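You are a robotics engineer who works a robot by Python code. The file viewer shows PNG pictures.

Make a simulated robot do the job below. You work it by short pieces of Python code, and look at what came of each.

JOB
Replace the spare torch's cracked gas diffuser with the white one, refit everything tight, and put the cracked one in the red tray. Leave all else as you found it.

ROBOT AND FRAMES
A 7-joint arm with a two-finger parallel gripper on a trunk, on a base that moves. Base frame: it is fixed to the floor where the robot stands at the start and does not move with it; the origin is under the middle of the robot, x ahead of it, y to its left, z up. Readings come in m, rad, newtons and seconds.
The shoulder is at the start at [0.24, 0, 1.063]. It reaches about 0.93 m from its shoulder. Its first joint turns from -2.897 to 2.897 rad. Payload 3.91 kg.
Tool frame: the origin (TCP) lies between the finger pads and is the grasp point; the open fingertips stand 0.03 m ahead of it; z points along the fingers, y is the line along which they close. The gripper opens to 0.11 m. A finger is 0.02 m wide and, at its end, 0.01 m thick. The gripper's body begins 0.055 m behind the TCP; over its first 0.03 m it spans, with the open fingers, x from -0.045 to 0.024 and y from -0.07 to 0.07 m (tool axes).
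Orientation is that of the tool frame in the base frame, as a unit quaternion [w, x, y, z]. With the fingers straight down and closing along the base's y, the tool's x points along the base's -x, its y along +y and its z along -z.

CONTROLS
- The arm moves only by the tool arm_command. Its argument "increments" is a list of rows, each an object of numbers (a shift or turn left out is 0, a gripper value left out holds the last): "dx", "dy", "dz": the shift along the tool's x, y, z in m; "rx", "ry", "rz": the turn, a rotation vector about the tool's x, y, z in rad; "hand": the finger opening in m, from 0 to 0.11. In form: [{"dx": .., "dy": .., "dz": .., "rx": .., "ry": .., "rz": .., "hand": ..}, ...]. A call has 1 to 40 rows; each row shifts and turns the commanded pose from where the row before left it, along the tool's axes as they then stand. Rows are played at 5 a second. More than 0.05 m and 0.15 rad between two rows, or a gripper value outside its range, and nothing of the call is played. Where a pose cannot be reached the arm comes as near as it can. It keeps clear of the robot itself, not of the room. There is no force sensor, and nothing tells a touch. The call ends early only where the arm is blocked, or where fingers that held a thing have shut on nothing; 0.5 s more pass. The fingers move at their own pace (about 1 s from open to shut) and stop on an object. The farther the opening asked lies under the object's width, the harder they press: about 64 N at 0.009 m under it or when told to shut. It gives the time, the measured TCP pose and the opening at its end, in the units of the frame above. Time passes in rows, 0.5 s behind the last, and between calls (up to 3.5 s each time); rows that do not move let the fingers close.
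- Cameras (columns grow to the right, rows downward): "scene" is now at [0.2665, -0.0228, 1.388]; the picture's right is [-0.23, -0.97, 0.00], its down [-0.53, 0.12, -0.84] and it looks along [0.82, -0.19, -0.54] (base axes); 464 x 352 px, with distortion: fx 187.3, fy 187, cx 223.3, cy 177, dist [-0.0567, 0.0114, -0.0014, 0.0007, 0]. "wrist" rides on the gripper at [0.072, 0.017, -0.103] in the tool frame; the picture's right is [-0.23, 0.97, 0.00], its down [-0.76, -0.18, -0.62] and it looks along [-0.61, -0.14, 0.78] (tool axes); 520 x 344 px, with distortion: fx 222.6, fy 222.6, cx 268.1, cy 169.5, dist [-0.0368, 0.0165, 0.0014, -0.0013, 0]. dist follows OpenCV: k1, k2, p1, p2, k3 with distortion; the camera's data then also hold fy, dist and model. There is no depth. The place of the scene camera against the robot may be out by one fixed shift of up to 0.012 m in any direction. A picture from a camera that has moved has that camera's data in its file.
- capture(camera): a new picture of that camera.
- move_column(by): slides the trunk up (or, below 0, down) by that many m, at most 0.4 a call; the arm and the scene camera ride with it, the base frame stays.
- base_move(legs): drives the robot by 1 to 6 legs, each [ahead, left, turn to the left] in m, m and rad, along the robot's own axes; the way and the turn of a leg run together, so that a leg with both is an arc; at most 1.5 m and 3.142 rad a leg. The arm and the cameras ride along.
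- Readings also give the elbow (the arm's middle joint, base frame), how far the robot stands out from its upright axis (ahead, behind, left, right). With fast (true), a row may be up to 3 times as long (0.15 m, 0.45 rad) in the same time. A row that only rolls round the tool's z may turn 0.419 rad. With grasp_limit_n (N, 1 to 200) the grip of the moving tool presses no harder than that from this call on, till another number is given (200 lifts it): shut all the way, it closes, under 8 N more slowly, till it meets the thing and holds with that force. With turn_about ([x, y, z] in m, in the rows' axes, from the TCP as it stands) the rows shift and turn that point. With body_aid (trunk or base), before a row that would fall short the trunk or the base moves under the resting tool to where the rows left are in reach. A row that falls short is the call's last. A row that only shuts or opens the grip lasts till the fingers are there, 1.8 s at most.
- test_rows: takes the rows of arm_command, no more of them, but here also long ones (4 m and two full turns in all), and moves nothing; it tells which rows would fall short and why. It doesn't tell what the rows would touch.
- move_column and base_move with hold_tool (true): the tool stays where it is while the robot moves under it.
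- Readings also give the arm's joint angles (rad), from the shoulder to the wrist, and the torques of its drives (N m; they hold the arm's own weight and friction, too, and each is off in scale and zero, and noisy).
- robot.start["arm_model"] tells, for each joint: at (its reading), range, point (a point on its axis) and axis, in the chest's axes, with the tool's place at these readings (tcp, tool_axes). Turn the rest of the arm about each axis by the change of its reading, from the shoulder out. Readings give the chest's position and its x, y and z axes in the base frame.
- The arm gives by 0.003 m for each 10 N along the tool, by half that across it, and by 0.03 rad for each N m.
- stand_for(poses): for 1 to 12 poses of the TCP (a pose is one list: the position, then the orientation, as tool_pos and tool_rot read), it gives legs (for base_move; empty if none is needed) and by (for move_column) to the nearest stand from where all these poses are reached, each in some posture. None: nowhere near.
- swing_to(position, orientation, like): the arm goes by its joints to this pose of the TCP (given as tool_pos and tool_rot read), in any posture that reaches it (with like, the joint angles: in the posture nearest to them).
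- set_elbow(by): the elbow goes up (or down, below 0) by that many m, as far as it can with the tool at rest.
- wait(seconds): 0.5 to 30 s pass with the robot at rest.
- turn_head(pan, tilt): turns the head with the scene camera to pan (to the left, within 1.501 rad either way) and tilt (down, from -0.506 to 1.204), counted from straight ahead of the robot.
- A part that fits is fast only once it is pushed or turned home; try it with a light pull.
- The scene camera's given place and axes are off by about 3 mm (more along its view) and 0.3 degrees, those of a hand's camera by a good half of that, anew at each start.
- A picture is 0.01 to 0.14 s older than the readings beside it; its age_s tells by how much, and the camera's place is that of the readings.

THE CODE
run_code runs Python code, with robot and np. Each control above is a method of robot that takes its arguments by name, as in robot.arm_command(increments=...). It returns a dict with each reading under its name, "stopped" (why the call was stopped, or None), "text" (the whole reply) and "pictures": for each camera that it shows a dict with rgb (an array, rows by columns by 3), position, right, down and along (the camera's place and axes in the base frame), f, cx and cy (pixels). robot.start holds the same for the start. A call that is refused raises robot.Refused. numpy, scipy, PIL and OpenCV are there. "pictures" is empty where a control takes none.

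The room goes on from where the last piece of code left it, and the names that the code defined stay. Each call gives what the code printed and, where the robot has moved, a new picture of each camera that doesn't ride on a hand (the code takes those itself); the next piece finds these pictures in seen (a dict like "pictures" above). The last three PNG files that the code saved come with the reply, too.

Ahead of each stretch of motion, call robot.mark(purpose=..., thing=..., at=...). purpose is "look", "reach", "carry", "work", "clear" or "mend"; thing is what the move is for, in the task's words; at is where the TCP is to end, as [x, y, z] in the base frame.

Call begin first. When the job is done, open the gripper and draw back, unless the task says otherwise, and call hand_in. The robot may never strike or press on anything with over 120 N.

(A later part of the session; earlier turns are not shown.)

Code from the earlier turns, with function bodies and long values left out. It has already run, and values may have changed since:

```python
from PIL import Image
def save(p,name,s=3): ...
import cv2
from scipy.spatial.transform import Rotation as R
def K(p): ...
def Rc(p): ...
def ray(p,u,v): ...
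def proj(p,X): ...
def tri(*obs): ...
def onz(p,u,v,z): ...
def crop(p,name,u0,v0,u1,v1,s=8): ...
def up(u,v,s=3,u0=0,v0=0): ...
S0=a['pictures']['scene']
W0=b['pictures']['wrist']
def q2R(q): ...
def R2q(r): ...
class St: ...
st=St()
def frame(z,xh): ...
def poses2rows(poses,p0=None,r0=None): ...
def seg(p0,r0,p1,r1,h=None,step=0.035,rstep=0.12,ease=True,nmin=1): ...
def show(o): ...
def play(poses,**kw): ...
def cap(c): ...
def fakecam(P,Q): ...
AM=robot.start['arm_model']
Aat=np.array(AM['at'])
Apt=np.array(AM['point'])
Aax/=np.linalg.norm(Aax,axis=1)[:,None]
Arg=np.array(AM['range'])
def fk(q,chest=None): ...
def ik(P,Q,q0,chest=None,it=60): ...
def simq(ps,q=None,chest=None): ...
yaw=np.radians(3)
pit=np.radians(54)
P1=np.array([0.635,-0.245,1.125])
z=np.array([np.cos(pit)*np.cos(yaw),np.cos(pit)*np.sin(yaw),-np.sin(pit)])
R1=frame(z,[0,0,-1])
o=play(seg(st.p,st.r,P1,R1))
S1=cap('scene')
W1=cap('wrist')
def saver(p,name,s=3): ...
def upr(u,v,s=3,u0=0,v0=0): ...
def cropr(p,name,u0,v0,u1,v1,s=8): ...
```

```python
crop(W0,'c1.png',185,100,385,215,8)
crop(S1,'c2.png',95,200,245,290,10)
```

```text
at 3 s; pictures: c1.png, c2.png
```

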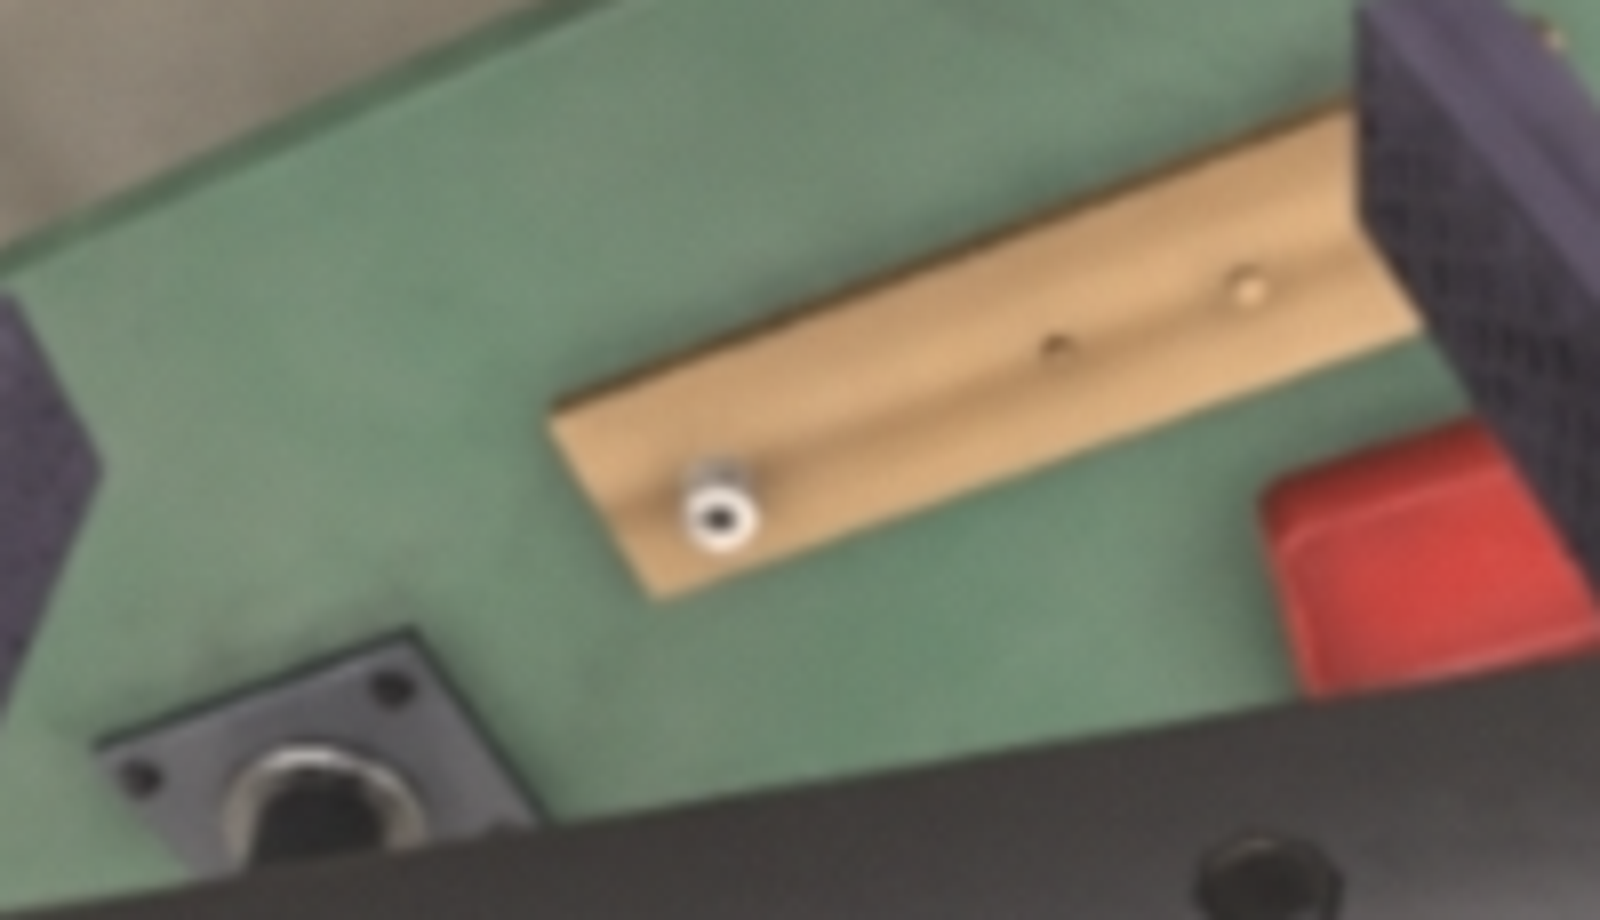

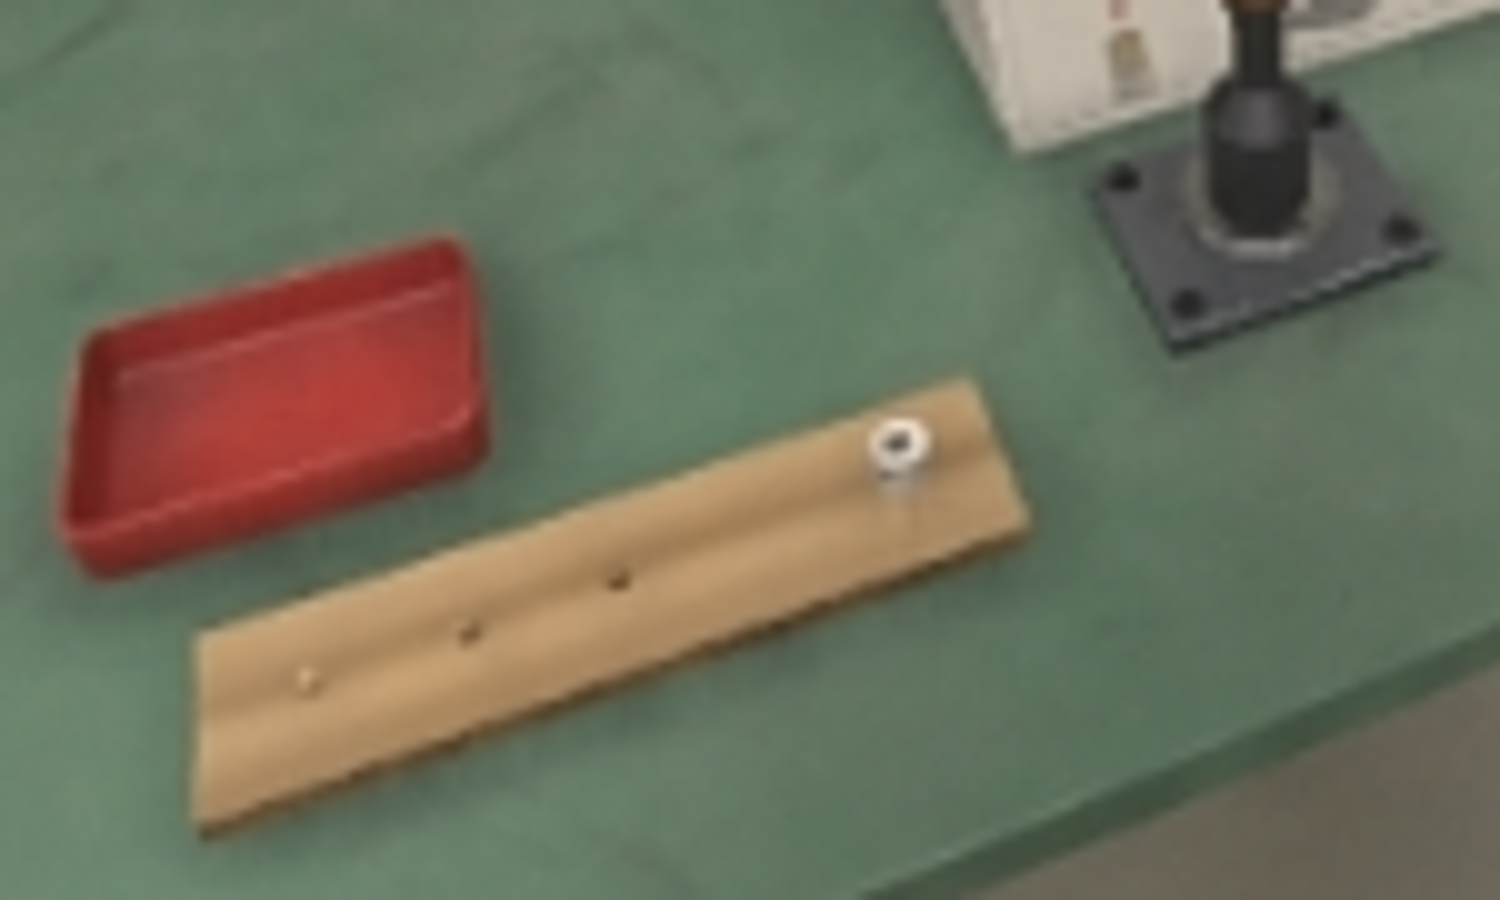

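```python
from scipy.optimize import least_squares
r0_=q2R(robot.start['tool_rot'])
print('mount',r0_.inv().apply(W0['position']-robot.start['tool_pos']),q2R(o['tool_rot']).inv().apply(W1['position']-o['tool_pos']))
print(r0_.inv().as_matrix()@Rc(W0),q2R(o['tool_rot']).inv().as_matrix()@Rc(W1))
def isw(p): return p['rgb'].shape[1]==520
def corr(p,c):
    d=c[6:12] if isw(p) else c[:6]
    M=Rc(p);q=dict(p);q['position']=p['position']+M@d[:3];M=M@R.from_rotvec(d[3:]).as_matrix()
    q['right'],q['down'],q['along']=M.T;return q
sA=lambda u,v:(S1,*up(u,v,10,95,200)); sB=lambda u,v:(S1,*up(u,v,10,175,125))
w0=lambda u,v:(W0,*up(u,v,8,185,100)); w1a=lambda u,v:(W1,*upr(u,v,8,140,135)); w1b=lambda u,v:(W1,*upr(u,v,7,150,210))
OBS=dict(
 bNL=[sA(1186,303),w0(392,687)],bNR=[sA(1402,228),w0(139,778)],bFL=[sA(1121,177),w1b(195,864)],bFR=[sA(1325,113),w1b(560,721)],
 white=[sA(898,442),w0(719,517)],rNR=[sA(1032,518),w0(547,420)],rFR=[sA(970,374),w0(657,603)],hole=[sA(618,577),w0(1057,350)],
 cBL=[sB(222,905),w1b(72,803)],cBR=[sB(1003,662),w1b(1360,320)],cTR=[sB(893,78),w1a(1308,52)],top=[sB(455,530),w1a(302,758)],
 dia=[sB(880,570),w1b(1149,185)],ring=[sB(503,242),w1a(686,322)],ring2=[sB(453,369),w1a(610,520)],br=[sB(870,170),w1a(1290,188)],five=[sB(188,613),w1b(45,315)],
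 tNR=[(S1,*up(1027,652)),(W0,*up(110,611))])
names=list(OBS)
def res(x):
    c=x[:12];P=dict(zip(names,x[12:].reshape(-1,3)));r=[]
    for n in names:
        for p,u,v in OBS[n]: r+=list((proj(corr(p,c),P[n])[0]-[u,v])/0.4)
    r+=list(c[:3]/0.007)+list(c[3:6]/0.005)+list(c[6:9]/0.002)+list(c[9:]/0.003)
    b=np.array([P[k] for k in('bNL','bNR','bFR','bFL')]);m=b.mean(0)
    r+=list((b[:,2]-m[2])/0.0003)+list((P['top']-m)[:2]/0.0005)+list((b[0]+b[2]-b[1]-b[3])[:2]/0.0005)
    r+=[(P['rNR'][2]-P['rFR'][2])/.0005,(P['rNR'][2]-P['hole'][2])/.001,(P['cBL'][2]-P['cBR'][2])/.0005,(P['cBL'][2]-P['tNR'][2]-.002)/.002,(P['rNR'][2]-P['tNR'][2]-.013)/.004,(P['white'][2]-P['rNR'][2]-.02)/.004]
    return np.array(r)
x0=np.r_[np.zeros(12),np.concatenate([tri(*OBS[n])[0] for n in names])]
sol=least_squares(res,x0,x_scale=0.005);CAL=sol.x[:12];print(CAL,sol.cost,len(sol.fun)-len(x0))
sd=np.sqrt(np.diag(np.linalg.inv(sol.jac.T@sol.jac)))
for n,P,s in zip(names,sol.x[12:].reshape(-1,3),sd[12:].reshape(-1,3)):print(n,P,s)
```

```text
mount [ 0.0731  0.0149 -0.1017] [ 0.0724  0.0152 -0.1027]
[[-0.2271 -0.7629 -0.6052]
 [ 0.9738 -0.1785 -0.1406]
 [-0.0008 -0.6213  0.7836]] [[-0.2254 -0.7606 -0.6089]
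 [ 0.9742 -0.1776 -0.1388]
 [-0.0025 -0.6245  0.7811]]
[ 0.0144  0.0087 -0.0052  0.001   0.0019 -0.0023  0.0008  0.0001 -0.0016
 -0.0004 -0.0014 -0.0004] 7.745998525295681 32
bNL [ 0.7496 -0.1132  0.8117] [0.0023 0.0023 0.0029]
bNR [ 0.7688 -0.2061  0.8117] [0.0025 0.0024 0.0029]
bFL [ 0.8237 -0.0993  0.8117] [0.0026 0.0025 0.0029]
bFR [ 0.8429 -0.1922  0.8117] [0.0028 0.0023 0.0029]
white [0.6942 0.001  0.8302] [0.0043 0.0024 0.0054]
rNR [ 0.6659 -0.041   0.8106] [0.0033 0.0024 0.0044]
rFR [ 0.7358 -0.0264  0.8106] [0.0038 0.0024 0.0044]
hole [0.6743 0.0987 0.8106] [0.0033 0.0025 0.0045]
cBL [ 0.8584 -0.0581  0.8014] [0.0037 0.0028 0.0037]
cBR [ 0.9421 -0.4725  0.8014] [0.0051 0.0033 0.0037]
cTR [ 1.0878 -0.4415  1.0653] [0.0121 0.0053 0.0035]
top [ 0.7962 -0.1526  1.0225] [0.0024 0.0022 0.0021]
dia [ 0.9751 -0.4124  0.848 ] [0.0191 0.008  0.0132]
ring [ 1.0224 -0.2243  1.0258] [0.0077 0.0025 0.0032]
ring2 [ 0.9924 -0.1942  0.9799] [0.0072 0.0024 0.0036]
br [ 1.0699 -0.4259  1.0245] [0.0129 0.0054 0.0043]
five [ 0.9236 -0.061   0.911 ] [0.0049 0.0029 0.0037]
tNR [ 0.6993 -0.6776  0.7982] [0.004  0.0058 0.0037]
at 3 s; pictures: none, as the robot has not moved
```

```python
RD=q2R([0,0,1,0])
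def D(yawdeg): return R.from_euler('z',yawdeg,degrees=True)*RD
P=np.array([0.796,-0.1526,1.07])
ps=seg(st.p,st.r,P,D(-110),h=0.06,rstep=0.145)
print(len(ps),simq(ps));t=robot.test_rows(increments=poses2rows(ps))['text'];print(t)
if 'every row' in t:
    robot.mark(purpose='reach',thing='torch nozzle',at=P.tolist())
    o=play(ps);W2=cap('wrist');O2=o;save(W2,'w.png')
```

```text
16 (array([ 0.9526,  1.8435, -1.3443,  1.3078, -1.357 ,  1.8532, -0.8047]), np.float64(1.715030525120333e-07))
every row is in reach
t 6.4 stopped None pos [0.7967, -0.1532, 1.0703] rot [0.0, 0.82, 0.572, -0.003] gap 0.0602
  q [0.949, 1.852, -1.354, 1.299, -1.349, 1.854, -0.808] tau [0.25, 17.87, 8.93, -0.84, -0.17, -0.18, -0.1] chest [0.1401, 0.0005, 1.0628]
  err(tool mm) [-0.3244  0.863  -0.3   ] rot err [ 0.0034 -0.0049  0.0036]
at 6 s; pictures: scene, w.png
```

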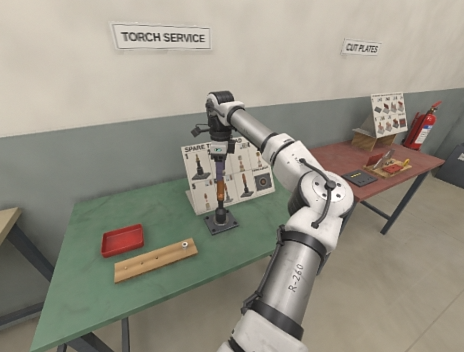

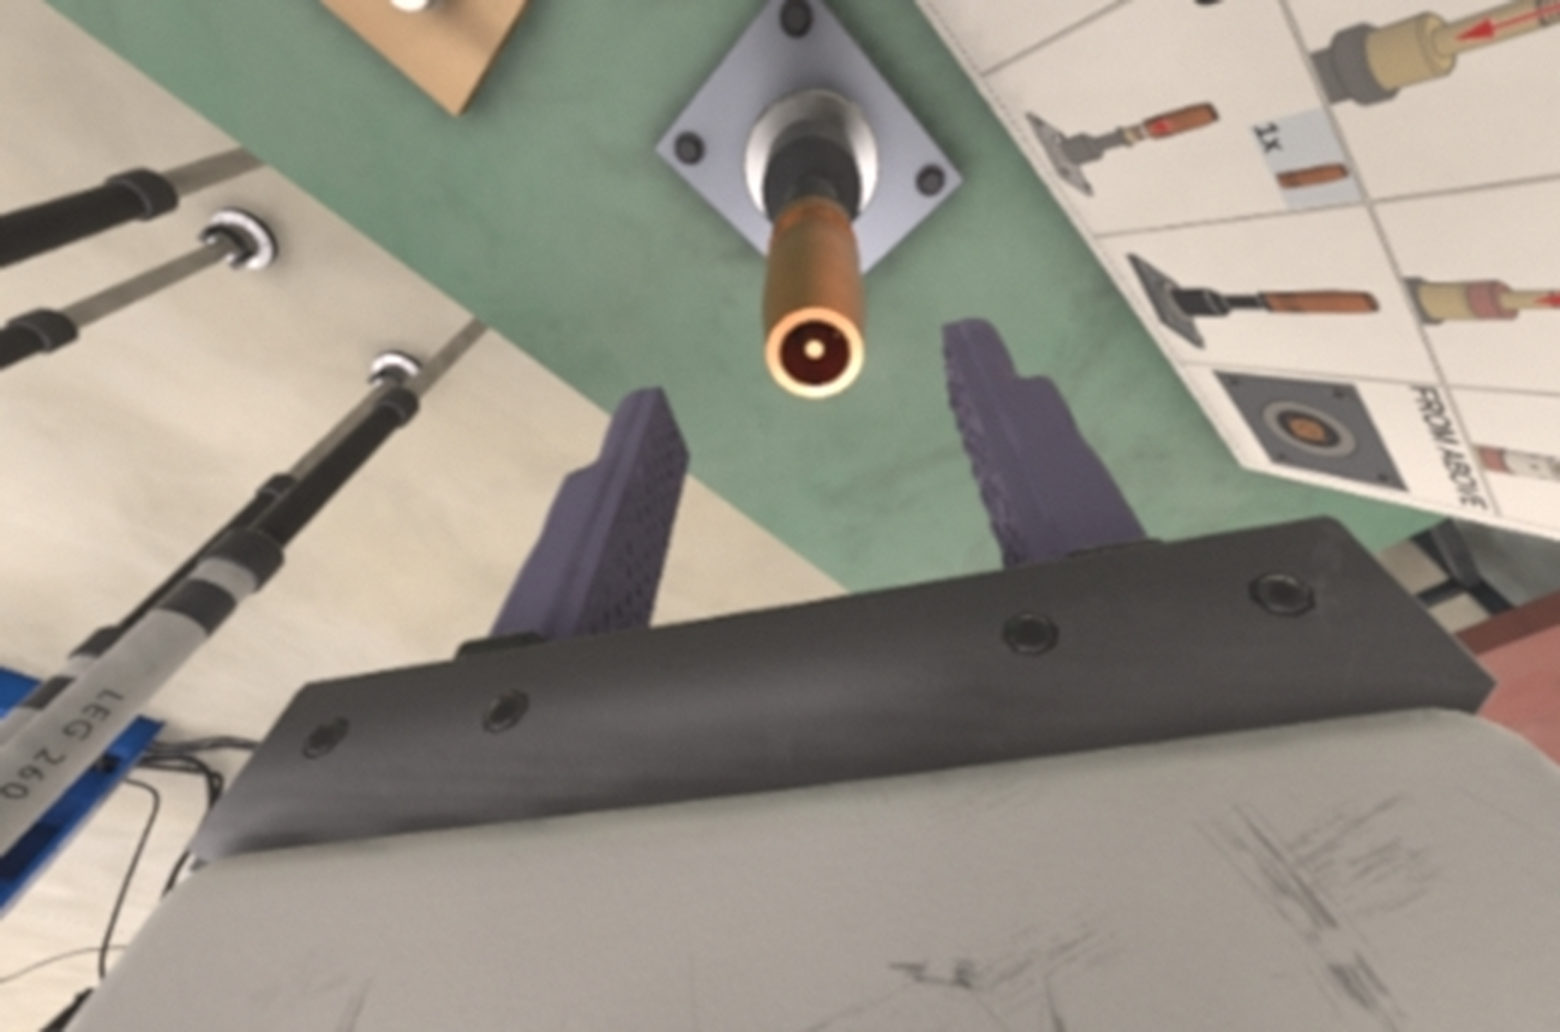

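```python
print('feet',onz(W2,*up(240,238),0),onz(W2,*up(395,372),0))
crop(W2,'c1.png',140,0,340,140,8)
save(cap('scene'),'s.png')
```

```text
feet [-0.1672  0.1566  0.    ] [-0.1644 -0.1522  0.    ]
at 6 s; pictures: c1.png, s.png
```

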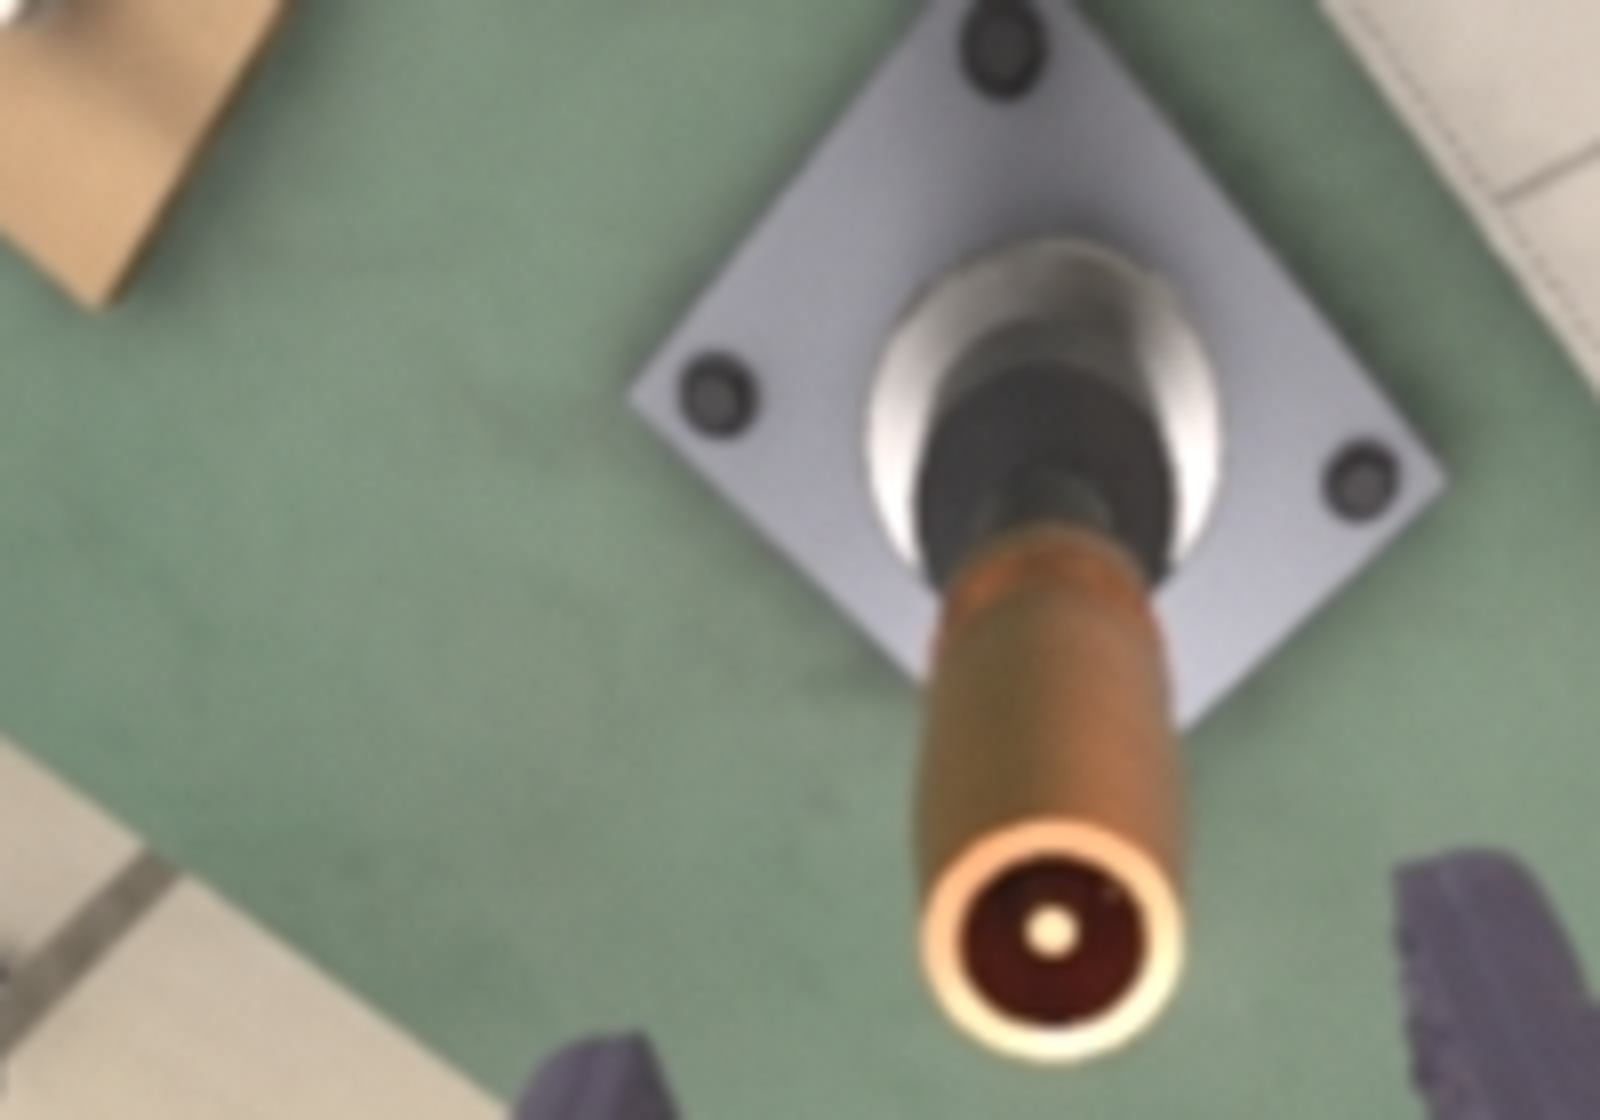

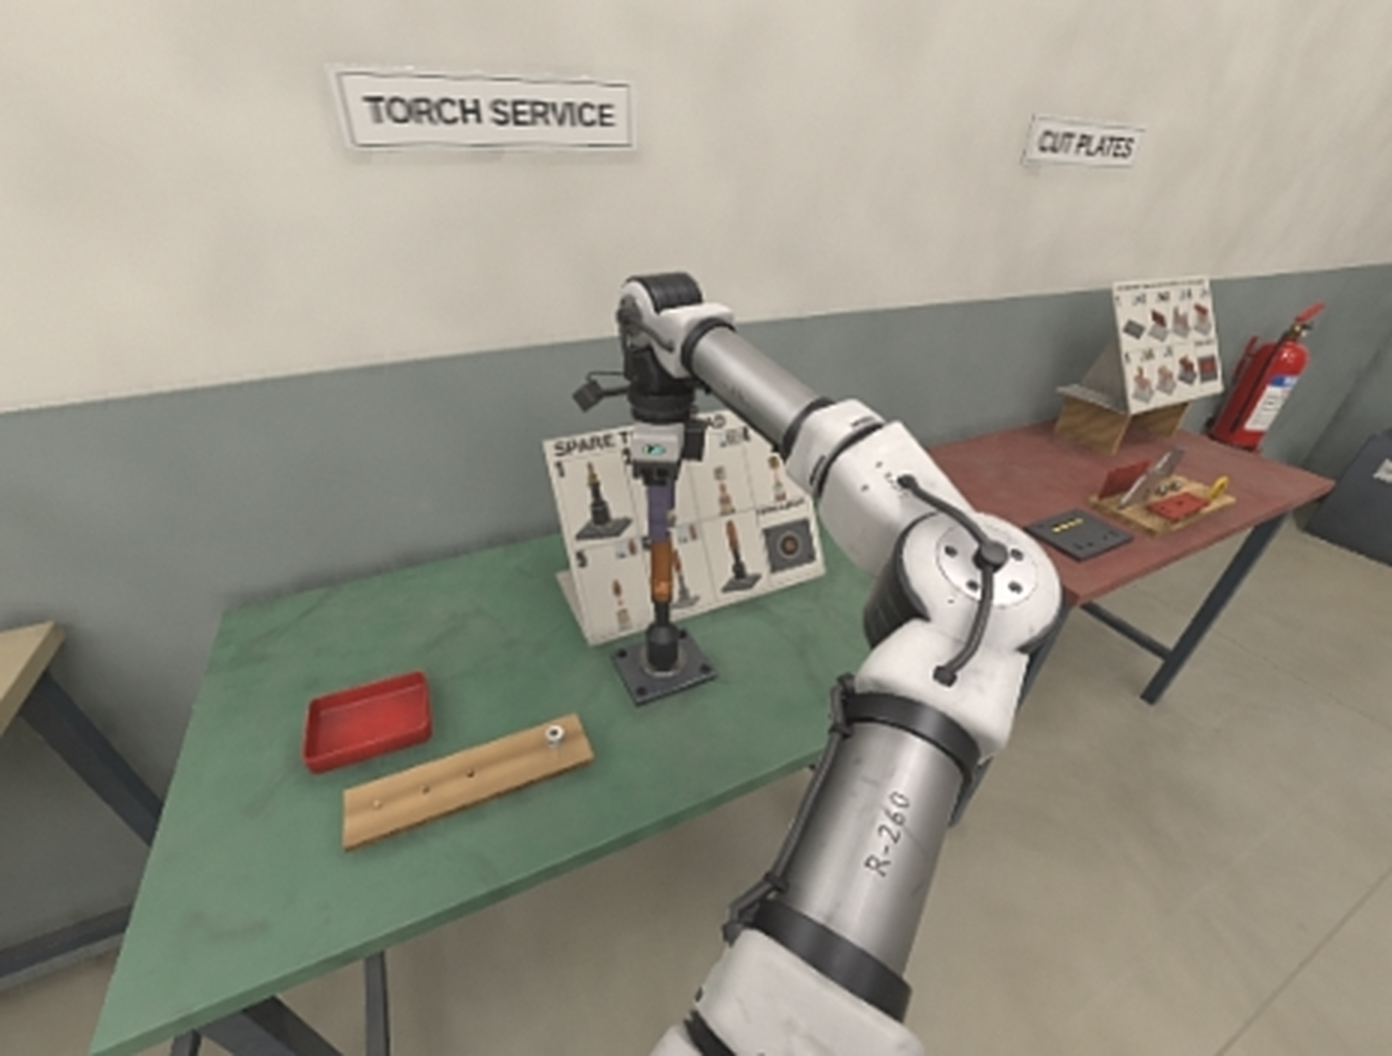

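```python
w2=lambda u,v:(W2,*up(u,v,8,140,0))
OBS['bNL'].append(w2(1003,47));OBS['bNR'].append(w2(718,396));OBS['top'].append(w2(1053,940))
print(proj(corr(W2,CAL),sol.x[12:].reshape(-1,3)[[0,1,2,3,5,6,11]]), [w2(*k)[1:] for k in [(1003,47),(718,396),(1360,481),(95,315),(1053,940)]])
crop(W2,'c1.png',195,95,355,175,10)
```

```text
[[226.6995  50.4776]
 [271.8133  95.0436]
 [263.0137   7.3734]
 [307.9905  61.3747]
 [150.0786  39.9151]
 [175.8113  -4.2039]
 [266.872  119.099 ]] [(264.9375, 5.4375), (229.3125, 49.0625), (309.5625, 59.6875), (151.4375, 38.9375), (271.1875, 117.0625)]
at 6 s; pictures: c1.png
```

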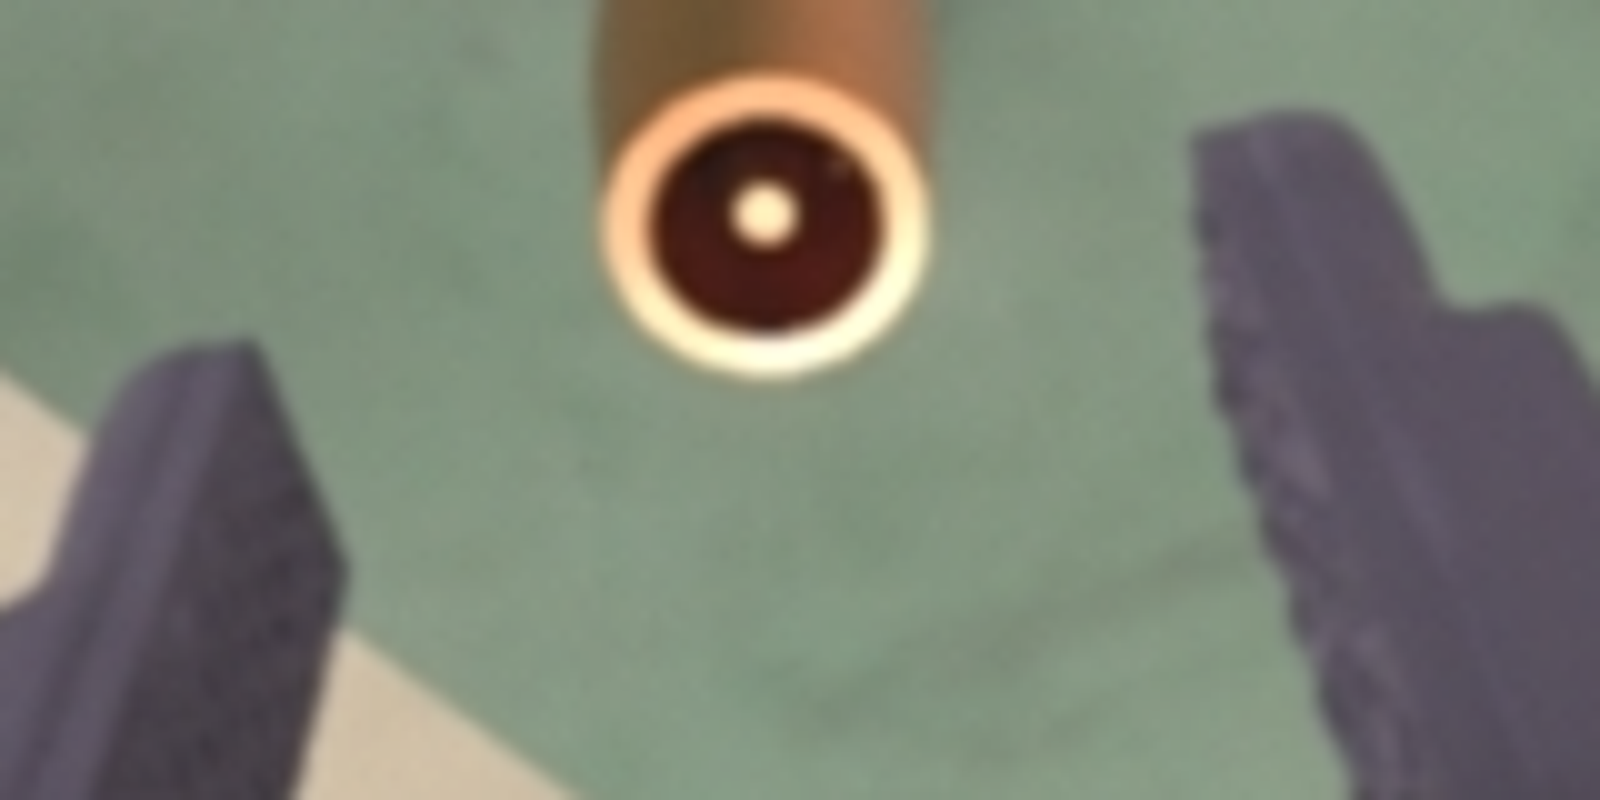

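```python
OBS['bNL'].pop();OBS['bNR'].pop()
OBS['bNL'].append(w2(718,396));OBS['bFL'].append(w2(1003,47));OBS['bFR'].append(w2(1360,481));OBS['rNR'].append(w2(95,315))
for W,(P,Q) in [(W0,(np.array(robot.start['tool_pos']),r0_)),(W1,(P1,R1)),(W2,(st.p,st.r))]:
    print(Q.inv().apply(W['position']-P),R.from_matrix(Q.inv().as_matrix()@Rc(W)).as_rotvec())
Q=q2R(O2['tool_rot']);print('reading',Q.inv().apply(W2['position']-O2['tool_pos']),R.from_matrix(Q.inv().as_matrix()@Rc(W2)).as_rotvec())
P,Q,_,_=fk(O2['joint angles']);print('fk',P,Q.inv().apply(W2['position']-P),R.from_matrix(Q.inv().as_matrix()@Rc(W2)).as_rotvec())
WT=dict(W2);WT['position']=st.r.inv().apply(W2['position']-st.p);WT['right'],WT['down'],WT['along']=(st.r.inv().as_matrix()@Rc(W2)).T
FT=[([0.01,-0.0301,0.03],up(250,337,10,195,95)),([-0.01,-0.0301,0.03],up(351,570,10,195,95)),([0.01,0.0301,0.03],up(1190,131,10,195,95)),
    ([0.01,-0.055,0.03],up(14,288,8,185,100)),([-0.01,-0.055,0.03],up(106,466,8,185,100)),([0.01,0.055,0.03],up(1354,5,8,185,100)),([-0.01,0.055,0.03],up(1357,222,8,185,100))]
for X,uv in FT: print(proj(WT,X)[0],np.array(uv),onz(WT,*uv,0.03))
```

```text
[ 0.0731  0.0149 -0.1017] [-0.4773 -0.6001  1.7243]
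[ 0.0728  0.0142 -0.1014] [-0.4791 -0.6019  1.721 ]
[ 0.0713  0.0177 -0.1029] [-0.48   -0.6096  1.724 ]
reading [ 0.0712  0.0162 -0.103 ] [-0.4789 -0.6021  1.7227]
fk [ 0.7963 -0.1532  1.071 ] [ 0.0713  0.0166 -0.1023] [-0.4796 -0.6021  1.7246]
[219.8005 126.9005] [219.55 128.25] [ 0.0091 -0.0306  0.03  ]
[229.793  151.1238] [229.65 151.55] [-0.0103 -0.0303  0.03  ]
[310.1351 107.3037] [313.55 107.65] [0.0093 0.0322 0.03  ]
[185.5997 134.5019] [186.3125 135.5625] [ 0.0091 -0.0549  0.03  ]
[197.8318 157.5844] [197.8125 157.8125] [-0.0102 -0.0551  0.03  ]
[350.4511  98.7726] [353.8125 100.1875] [0.0086 0.057  0.03  ]
[350.7056 127.1305] [354.1875 127.3125] [-0.0107  0.0573  0.03  ]
at 6 s; pictures: none, as the robot has not moved
```

```python
Rnom=R.from_rotvec([-0.4785,-0.602,1.7235]);Tnom=np.array([0.0721,0.016,-0.1026])
def wt(c):
    q={k:W0[k] for k in('f','fy','cx','cy','dist')};q['position']=Tnom+c[6:9]
    q['right'],q['down'],q['along']=(R.from_rotvec(c[9:12])*Rnom).as_matrix().T;return q
def tag(W,o):
    # tool pose from the mean of the tool reading and the camera reading
    Qa=q2R(o['tool_rot']);Pa=np.array(o['tool_pos']);Qb=R.from_matrix(Rc(W))*Rnom.inv();Pb=W['position']-Qb.apply(Tnom)
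    W['P']=0.6*Pa+0.4*Pb;W['Q']=R.concatenate([Qa,Qb]).mean();W['o']=o;return W
tag(W0,robot.start);tag(W1,dict(tool_pos=[0.6354,-0.2461,1.1235],tool_rot=[0.308,-0.025,0.951,0.007]));tag(W2,O2)
def pj(p,X):
    Y=(np.asarray(X)-p['position'])@Rc(p);x=Y[...,0]/Y[...,2];y=Y[...,1]/Y[...,2];k1,k2,p1,p2,k3=p['dist'];r2=x*x+y*y;f=1+k1*r2+k2*r2*r2
    return np.stack([p['f']*(x*f+2*p1*x*y+p2*(r2+2*x*x))+p['cx'],p['fy']*(y*f+p1*(r2+2*y*y)+2*p2*x*y)+p['cy']],-1)
EXTRA=[]
def ba(verbose=True):
    global CAL,PT,WT
    names=list(OBS);pics=[]
    for n in names:
        for p,u,v in OBS[n]:
            if isw(p) and not any(p is k for k in pics): pics.append(p)
    idx={id(p):i for i,p in enumerate(pics)};npz=14+6*len(pics)
    def res(x):
        c=x[:12];P=dict(zip(names,x[npz:].reshape(-1,3)));dp=x[14:npz].reshape(-1,6);r=[];T=wt(c)
        Ms=[(p['Q']*R.from_rotvec(d[3:])).as_matrix() for p,d in zip(pics,dp)];sc={}
        for n in names:
            for p,u,v in OBS[n]:
                if isw(p):
                    i=idx[id(p)];r+=list((pj(T,(P[n]-p['P']-dp[i,:3])@Ms[i])-[u,v])/0.35)
                else:
                    if id(p) not in sc: sc[id(p)]=corr(p,c)
                    r+=list((pj(sc[id(p)],P[n])-[u,v])/0.4)
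        for X,uv in FT: r+=list((pj(T,np.array(X)+[np.sign(X[0])*x[12],np.sign(X[1])*x[13],0])-uv)/0.7)
        r+=[x[12]/.001,x[13]/.001]+list(dp[:,:3].ravel()/.0005)+list(dp[:,3:].ravel()/.002)
        r+=list(c[:3]/0.007)+list(c[3:6]/0.005)+list(c[6:9]/0.002)+list(c[9:]/0.003)
        b=np.array([P[k] for k in('bNL','bNR','bFR','bFL')]);m=b.mean(0)
        r+=list((b[:,2]-m[2])/0.0003)+list((P['top']-m)[:2]/0.0003)+list((b[0]+b[2]-b[1]-b[3])[:2]/0.0005)
        r+=[(P['rNR'][2]-P['rFR'][2])/.0005,(P['rNR'][2]-P['hole'][2])/.003,(P['cBL'][2]-P['cBR'][2])/.0005,(P['cBL'][2]-P['tNR'][2]-.002)/.002,(P['rNR'][2]-P['tNR'][2]-.013)/.004,(P['white'][2]-P['rNR'][2]-.02)/.004]
        for f in EXTRA: r+=list(f(P))
        return np.array(r)
    x0=np.r_[CAL,np.zeros(npz-12),np.concatenate([tri(*[(corr(p,CAL) if not isw(p) else p,u,v) for p,u,v in OBS[n]])[0] for n in names])]
    sol=least_squares(res,x0,x_scale=0.005);CAL=sol.x[:12];WT=wt(CAL);PT=dict(zip(names,sol.x[npz:].reshape(-1,3)))
    for p,d in zip(pics,sol.x[14:npz].reshape(-1,6)): p['Pf']=p['P']+d[:3];p['Qf']=p['Q']*R.from_rotvec(d[3:])
    sd=np.sqrt(np.diag(np.linalg.inv(sol.jac.T@sol.jac)))
    print(sol.x[:14],'chi2',2*sol.cost,'dof',len(sol.fun)-len(x0))
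    if verbose:
        for n,s in zip(names,sd[npz:].reshape(-1,3)):print(n,PT[n],s)
ba()
print('top in tool',W2['Qf'].inv().apply(PT['top']-W2['Pf']))
zt=W2['Pf'][2]-PT['top'][2]
print('dia top',np.linalg.norm(onz(WT,*up(600,228,10,195,95),zt)-onz(WT,*up(934,228,10,195,95),zt)))
```

```text
[ 0.014   0.007  -0.0025 -0.0001  0.0026 -0.002  -0.0008  0.0002 -0.0005
  0.001  -0.      0.0012 -0.0003  0.001 ] chi2 19.37774823119668 dof 56
bNL [ 0.7528 -0.1143  0.8108] [0.0007 0.0006 0.0015]
bNR [ 0.7717 -0.2071  0.8109] [0.0008 0.0008 0.0015]
bFL [ 0.8259 -0.0995  0.8108] [0.0007 0.0007 0.0015]
bFR [ 0.8448 -0.1922  0.8108] [0.0007 0.0007 0.0015]
white [0.6966 0.0005 0.8302] [0.003  0.001  0.0039]
rNR [ 0.6681 -0.0417  0.8106] [0.0008 0.0007 0.0015]
rFR [ 0.7382 -0.027   0.8106] [0.0014 0.001  0.0016]
hole [0.6766 0.098  0.8111] [0.0023 0.0011 0.0033]
cBL [ 0.8594 -0.0588  0.802 ] [0.0027 0.0015 0.003 ]
cBR [ 0.9417 -0.4719  0.802 ] [0.0038 0.0025 0.0031]
cTR [ 1.0917 -0.4432  1.0638] [0.0121 0.0049 0.003 ]
top [ 0.7987 -0.1532  1.0221] [0.0005 0.0005 0.0008]
dia [ 0.9788 -0.4139  0.8457] [0.0187 0.0077 0.0131]
ring [ 1.0249 -0.225   1.0249] [0.0074 0.0011 0.0027]
ring2 [ 0.9946 -0.1949  0.9792] [0.0068 0.0011 0.0031]
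br [ 1.074  -0.4275  1.0229] [0.0129 0.005  0.004 ]
five [ 0.9251 -0.0617  0.9109] [0.0043 0.0018 0.003 ]
tNR [ 0.7009 -0.6773  0.7989] [0.0026 0.0047 0.003 ]
top in tool [0.0013 0.002  0.0484]
dia top 0.024540819364488597
at 6 s; pictures: none, as the robot has not moved
```

```python
def wcam(W):
    P=W.get('Pf',W['P']);Q=W.get('Qf',W['Q']);c=dict(WT);c['rgb']=W['rgb'];c['position']=P+Q.apply(WT['position'])
    for k in('right','down','along'):c[k]=Q.apply(WT[k])
    return c
def side(c,xy,z0,z1,name,half=0.025,s=10000):
    # resample the picture on the upright plane through the axis, facing the camera
    d=np.r_[np.array(xy)-c['position'][:2],0];d/=np.linalg.norm(d);e=np.cross(d,[0,0,1])
    a=np.arange(-half,half,1/s);z=np.arange(z1,z0,-1/s);A,Z=np.meshgrid(a,z)
    X=np.r_[xy,0]+A[...,None]*e+Z[...,None]*np.array([0,0,1.]);uv=pj(c,X).astype(np.float32)
    im=cv2.remap(np.asarray(c['rgb']).astype(np.uint8),uv[...,0],uv[...,1],cv2.INTER_CUBIC)
    for k in range(int(np.ceil(z0*200)),int(z1*200)+1):
        y=int((z1-k/200)*s);cv2.line(im,(0,y),(30 if k%2==0 else 15,y),(0,0,255),1)
        if k%2==0:cv2.putText(im,'%.2f'%(k/200),(32,y+4),0,0.5,(0,0,255),1)
    for k in range(-int(half*200),int(half*200)+1):
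        x=int((half+k/200)*s)
        for y in range(0,im.shape[0],25):cv2.line(im,(x,y),(x,y+(6 if k==0 else 1)),(0,255,255),1)
    if name:Image.fromarray(im).save(name)
    return im
AX=PT['top'][:2].copy()
_=side(wcam(W1),AX,0.88,1.035,'c1.png',s=8000,half=0.03)
```

```text
at 6 s; pictures: c1.png
```

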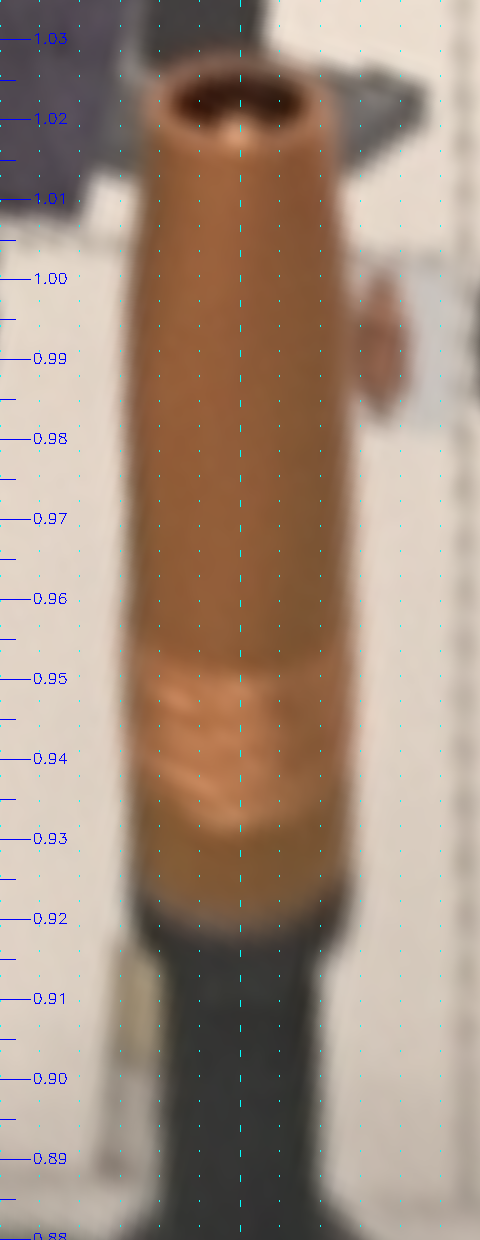

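```python
P=np.r_[AX,0.985]
robot.mark(purpose='reach',thing='torch nozzle',at=P.tolist())
o=play(seg(st.p,st.r,P,D(-110),h=0.045,step=0.025));W3=tag(cap('wrist'),o)
o=play([(st.p,st.r,0.0)]);W4=tag(cap('wrist'),o)
crop(W3,'c1.png',170,40,370,220,6);crop(W4,'c2.png',170,40,370,220,6)
```

```text
t 7.8 stopped None pos [0.799, -0.1528, 0.984] rot [0.0, 0.82, 0.573, -0.001] gap 0.0453
  q [0.988, 1.778, -1.482, 1.41, -1.379, 1.693, -0.778] tau [-0.57, 17.97, 9.11, -1.49, -0.2, -0.22, -0.1] chest [0.1397, -0.0001, 1.0625]
  err(tool mm) [0.447  0.1295 1.    ] rot err [ 0.0011 -0.0016  0.0019]
t 9.0 stopped None pos [0.7989, -0.1525, 0.9838] rot [-0.001, 0.82, 0.573, -0.001] gap 0.0287
  q [0.988, 1.777, -1.482, 1.41, -1.379, 1.693, -0.778] tau [0.05, 18.36, 9.47, -1.25, -0.31, -0.36, -0.07] chest [0.1396, -0.0001, 1.0625]
  err(tool mm) [ 0.6947 -0.0671  1.2   ] rot err [ 0.0028 -0.0005  0.0019]
at 9 s; pictures: scene, c1.png, c2.png
```

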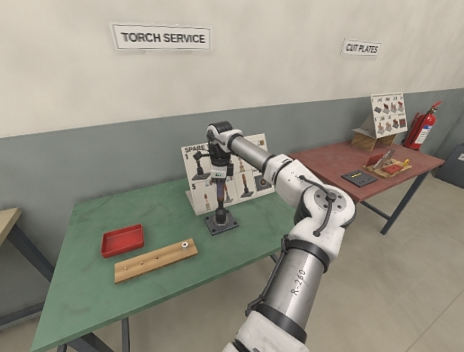

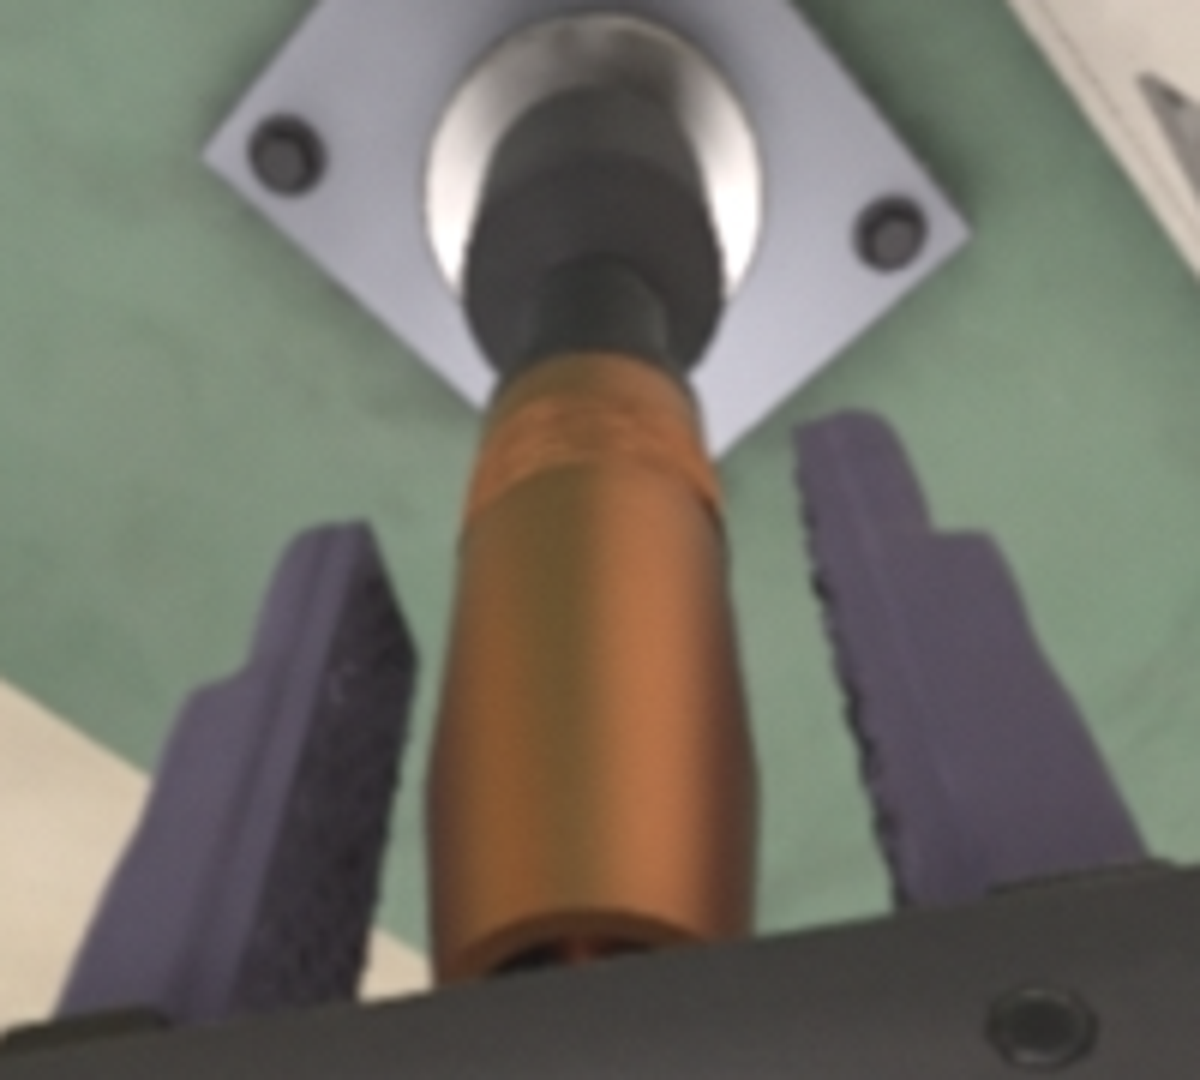

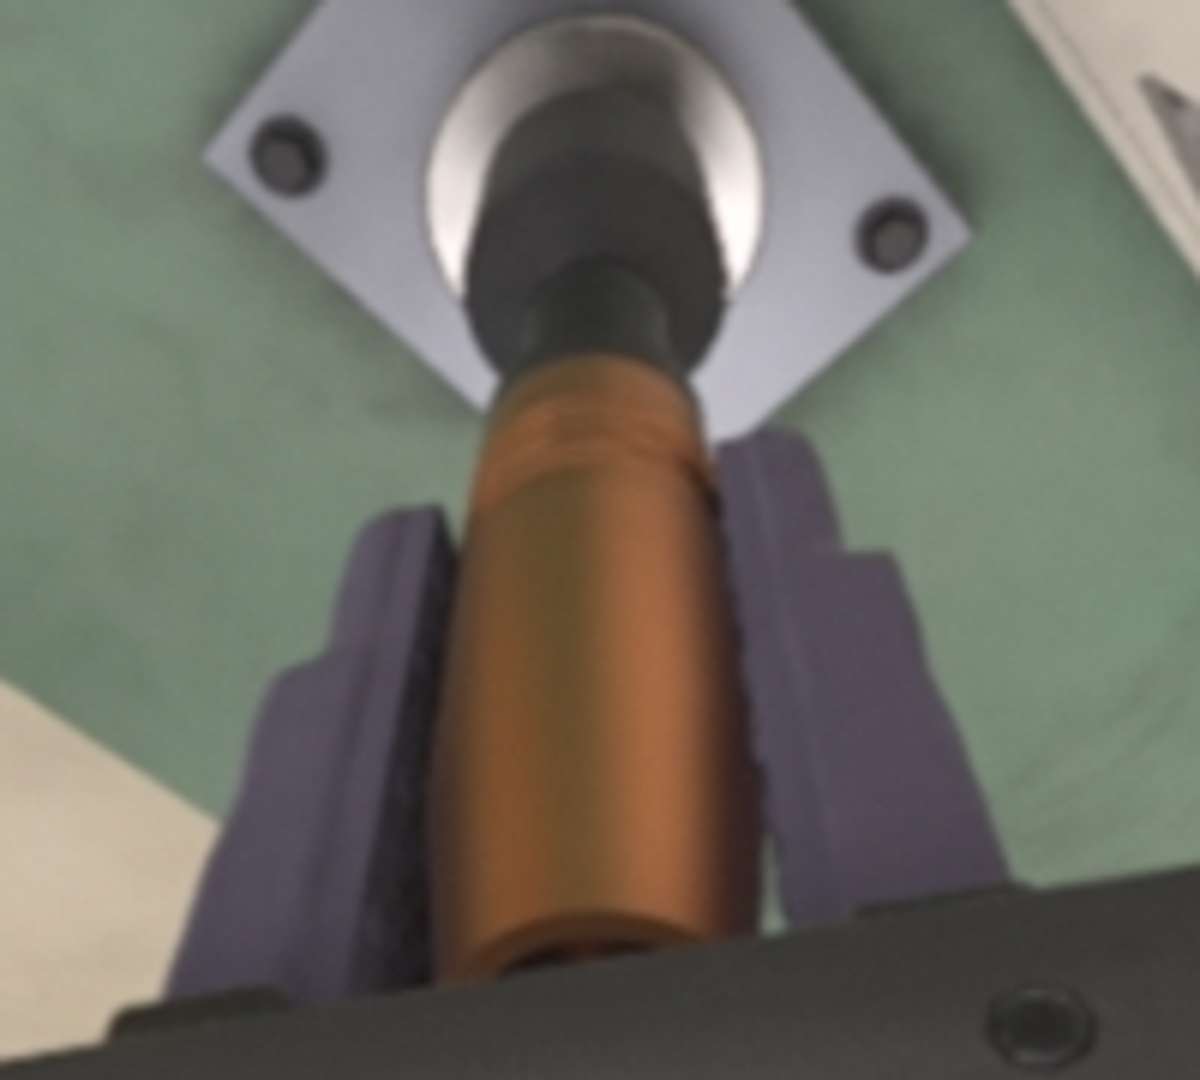

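```python
def goz(z,step=0.003,h=None,**kw): return play(seg(st.p,st.r,np.r_[st.p[:2],z],st.r,h=h,step=step,ease=step>0.008),**kw)
robot.mark(purpose='work',thing='torch nozzle',at=[*AX,0.993])
o=goz(0.993);W5=tag(cap('wrist'),o);crop(W5,'c1.png',170,40,370,220,6)
```

```text
t 10.1 stopped None pos [0.8, -0.1525, 0.9871] rot [-0.005, 0.819, 0.573, 0.0] gap 0.0285
  q [0.991, 1.78, -1.477, 1.407, -1.37, 1.696, -0.784] tau [2.19, 25.04, 14.01, -3.18, -0.96, 0.45, -0.06] chest [0.141, 0.0003, 1.0618]
  err(tool mm) [1.0709 0.9666 5.9   ] rot err [0.0082 0.0057 0.0008]
at 10 s; pictures: scene, c1.png
```

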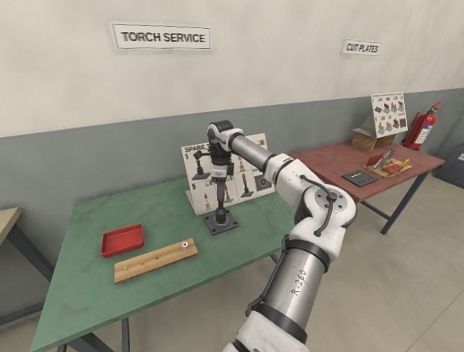

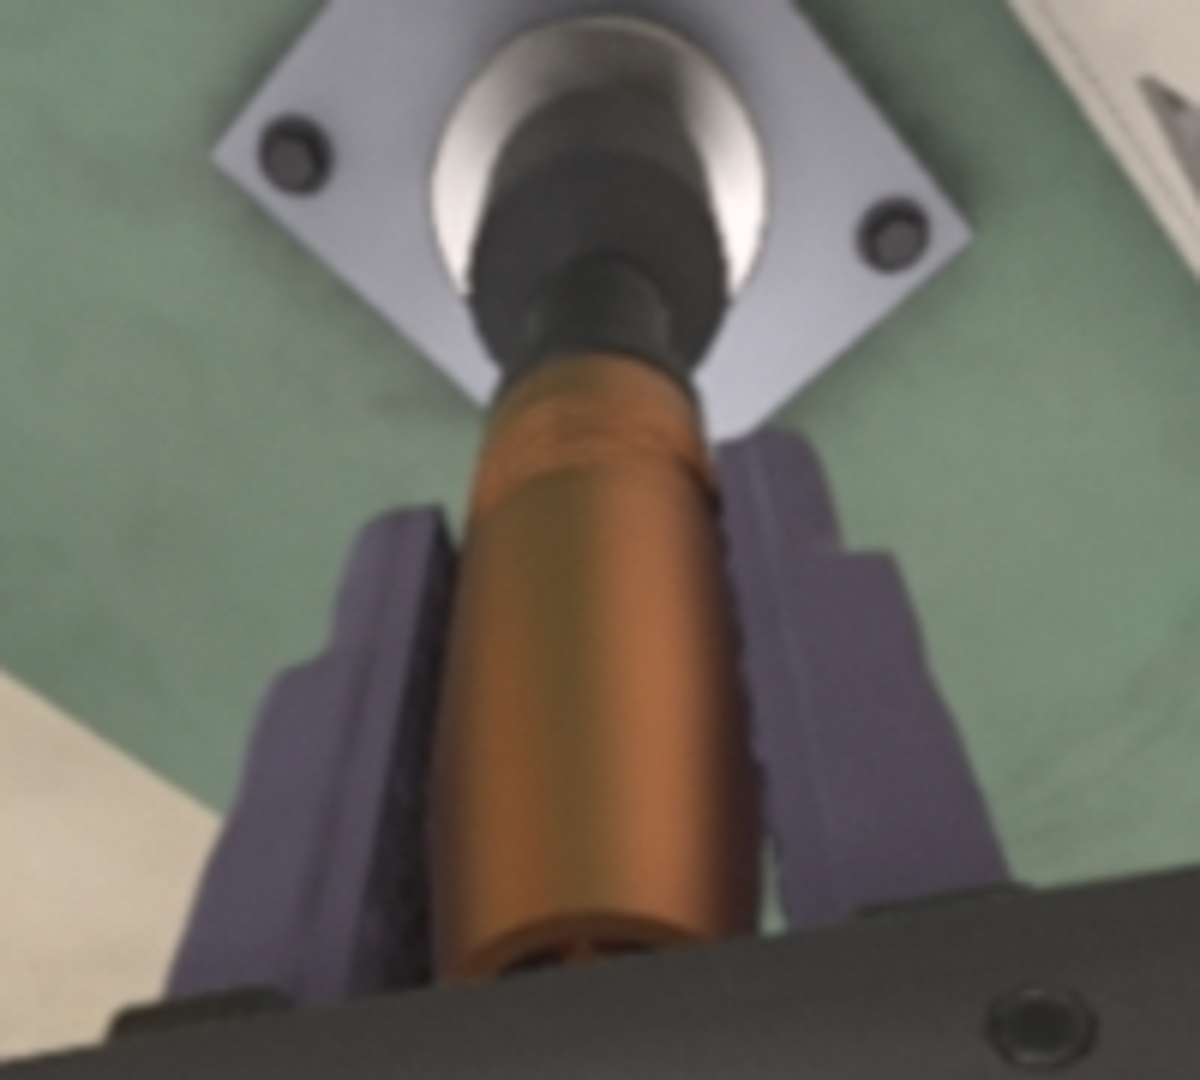

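```python
def force(o,ref):
    p,r,pts,axs=fk(o['joint angles'],o['chest position']);J=np.vstack([np.cross(axs,p-pts).T,axs.T])
    dt=np.array(o['joint torques'])-np.array(ref['joint torques']);w=1/np.array([.4,.4,.3,.2,.1,.1,.03])
    A=np.vstack([J.T*w[:,None],np.diag([.02,.02,.02,2,2,.5])]);F=np.linalg.lstsq(A,np.r_[dt*w,np.zeros(6)],rcond=None)[0]
    return np.round(F,2)
print(force(o,W4['o']))
o=goz(0.999);print(force(o,W4['o']));W6=tag(cap('wrist'),o);crop(W6,'c1.png',170,40,370,220,6)
```

```text
[-0.86 -3.78 14.81 -0.18  0.25 -0.01]
t 10.9 stopped None pos [0.7995, -0.1529, 0.9991] rot [-0.001, 0.819, 0.573, 0.0] gap 0.0285
  q [0.986, 1.796, -1.468, 1.396, -1.363, 1.71, -0.785] tau [1.4, 19.58, 9.69, -1.32, -0.36, 0.31, -0.02] chest [0.1387, -0.0003, 1.0637]
  err(tool mm) [ 0.5241  0.6335 -0.1   ] rot err [0.0016 0.0011 0.0008]
[-3.52 -1.26  2.16 -0.08 -0.12 -0.05]
at 11 s; pictures: scene, c1.png
```

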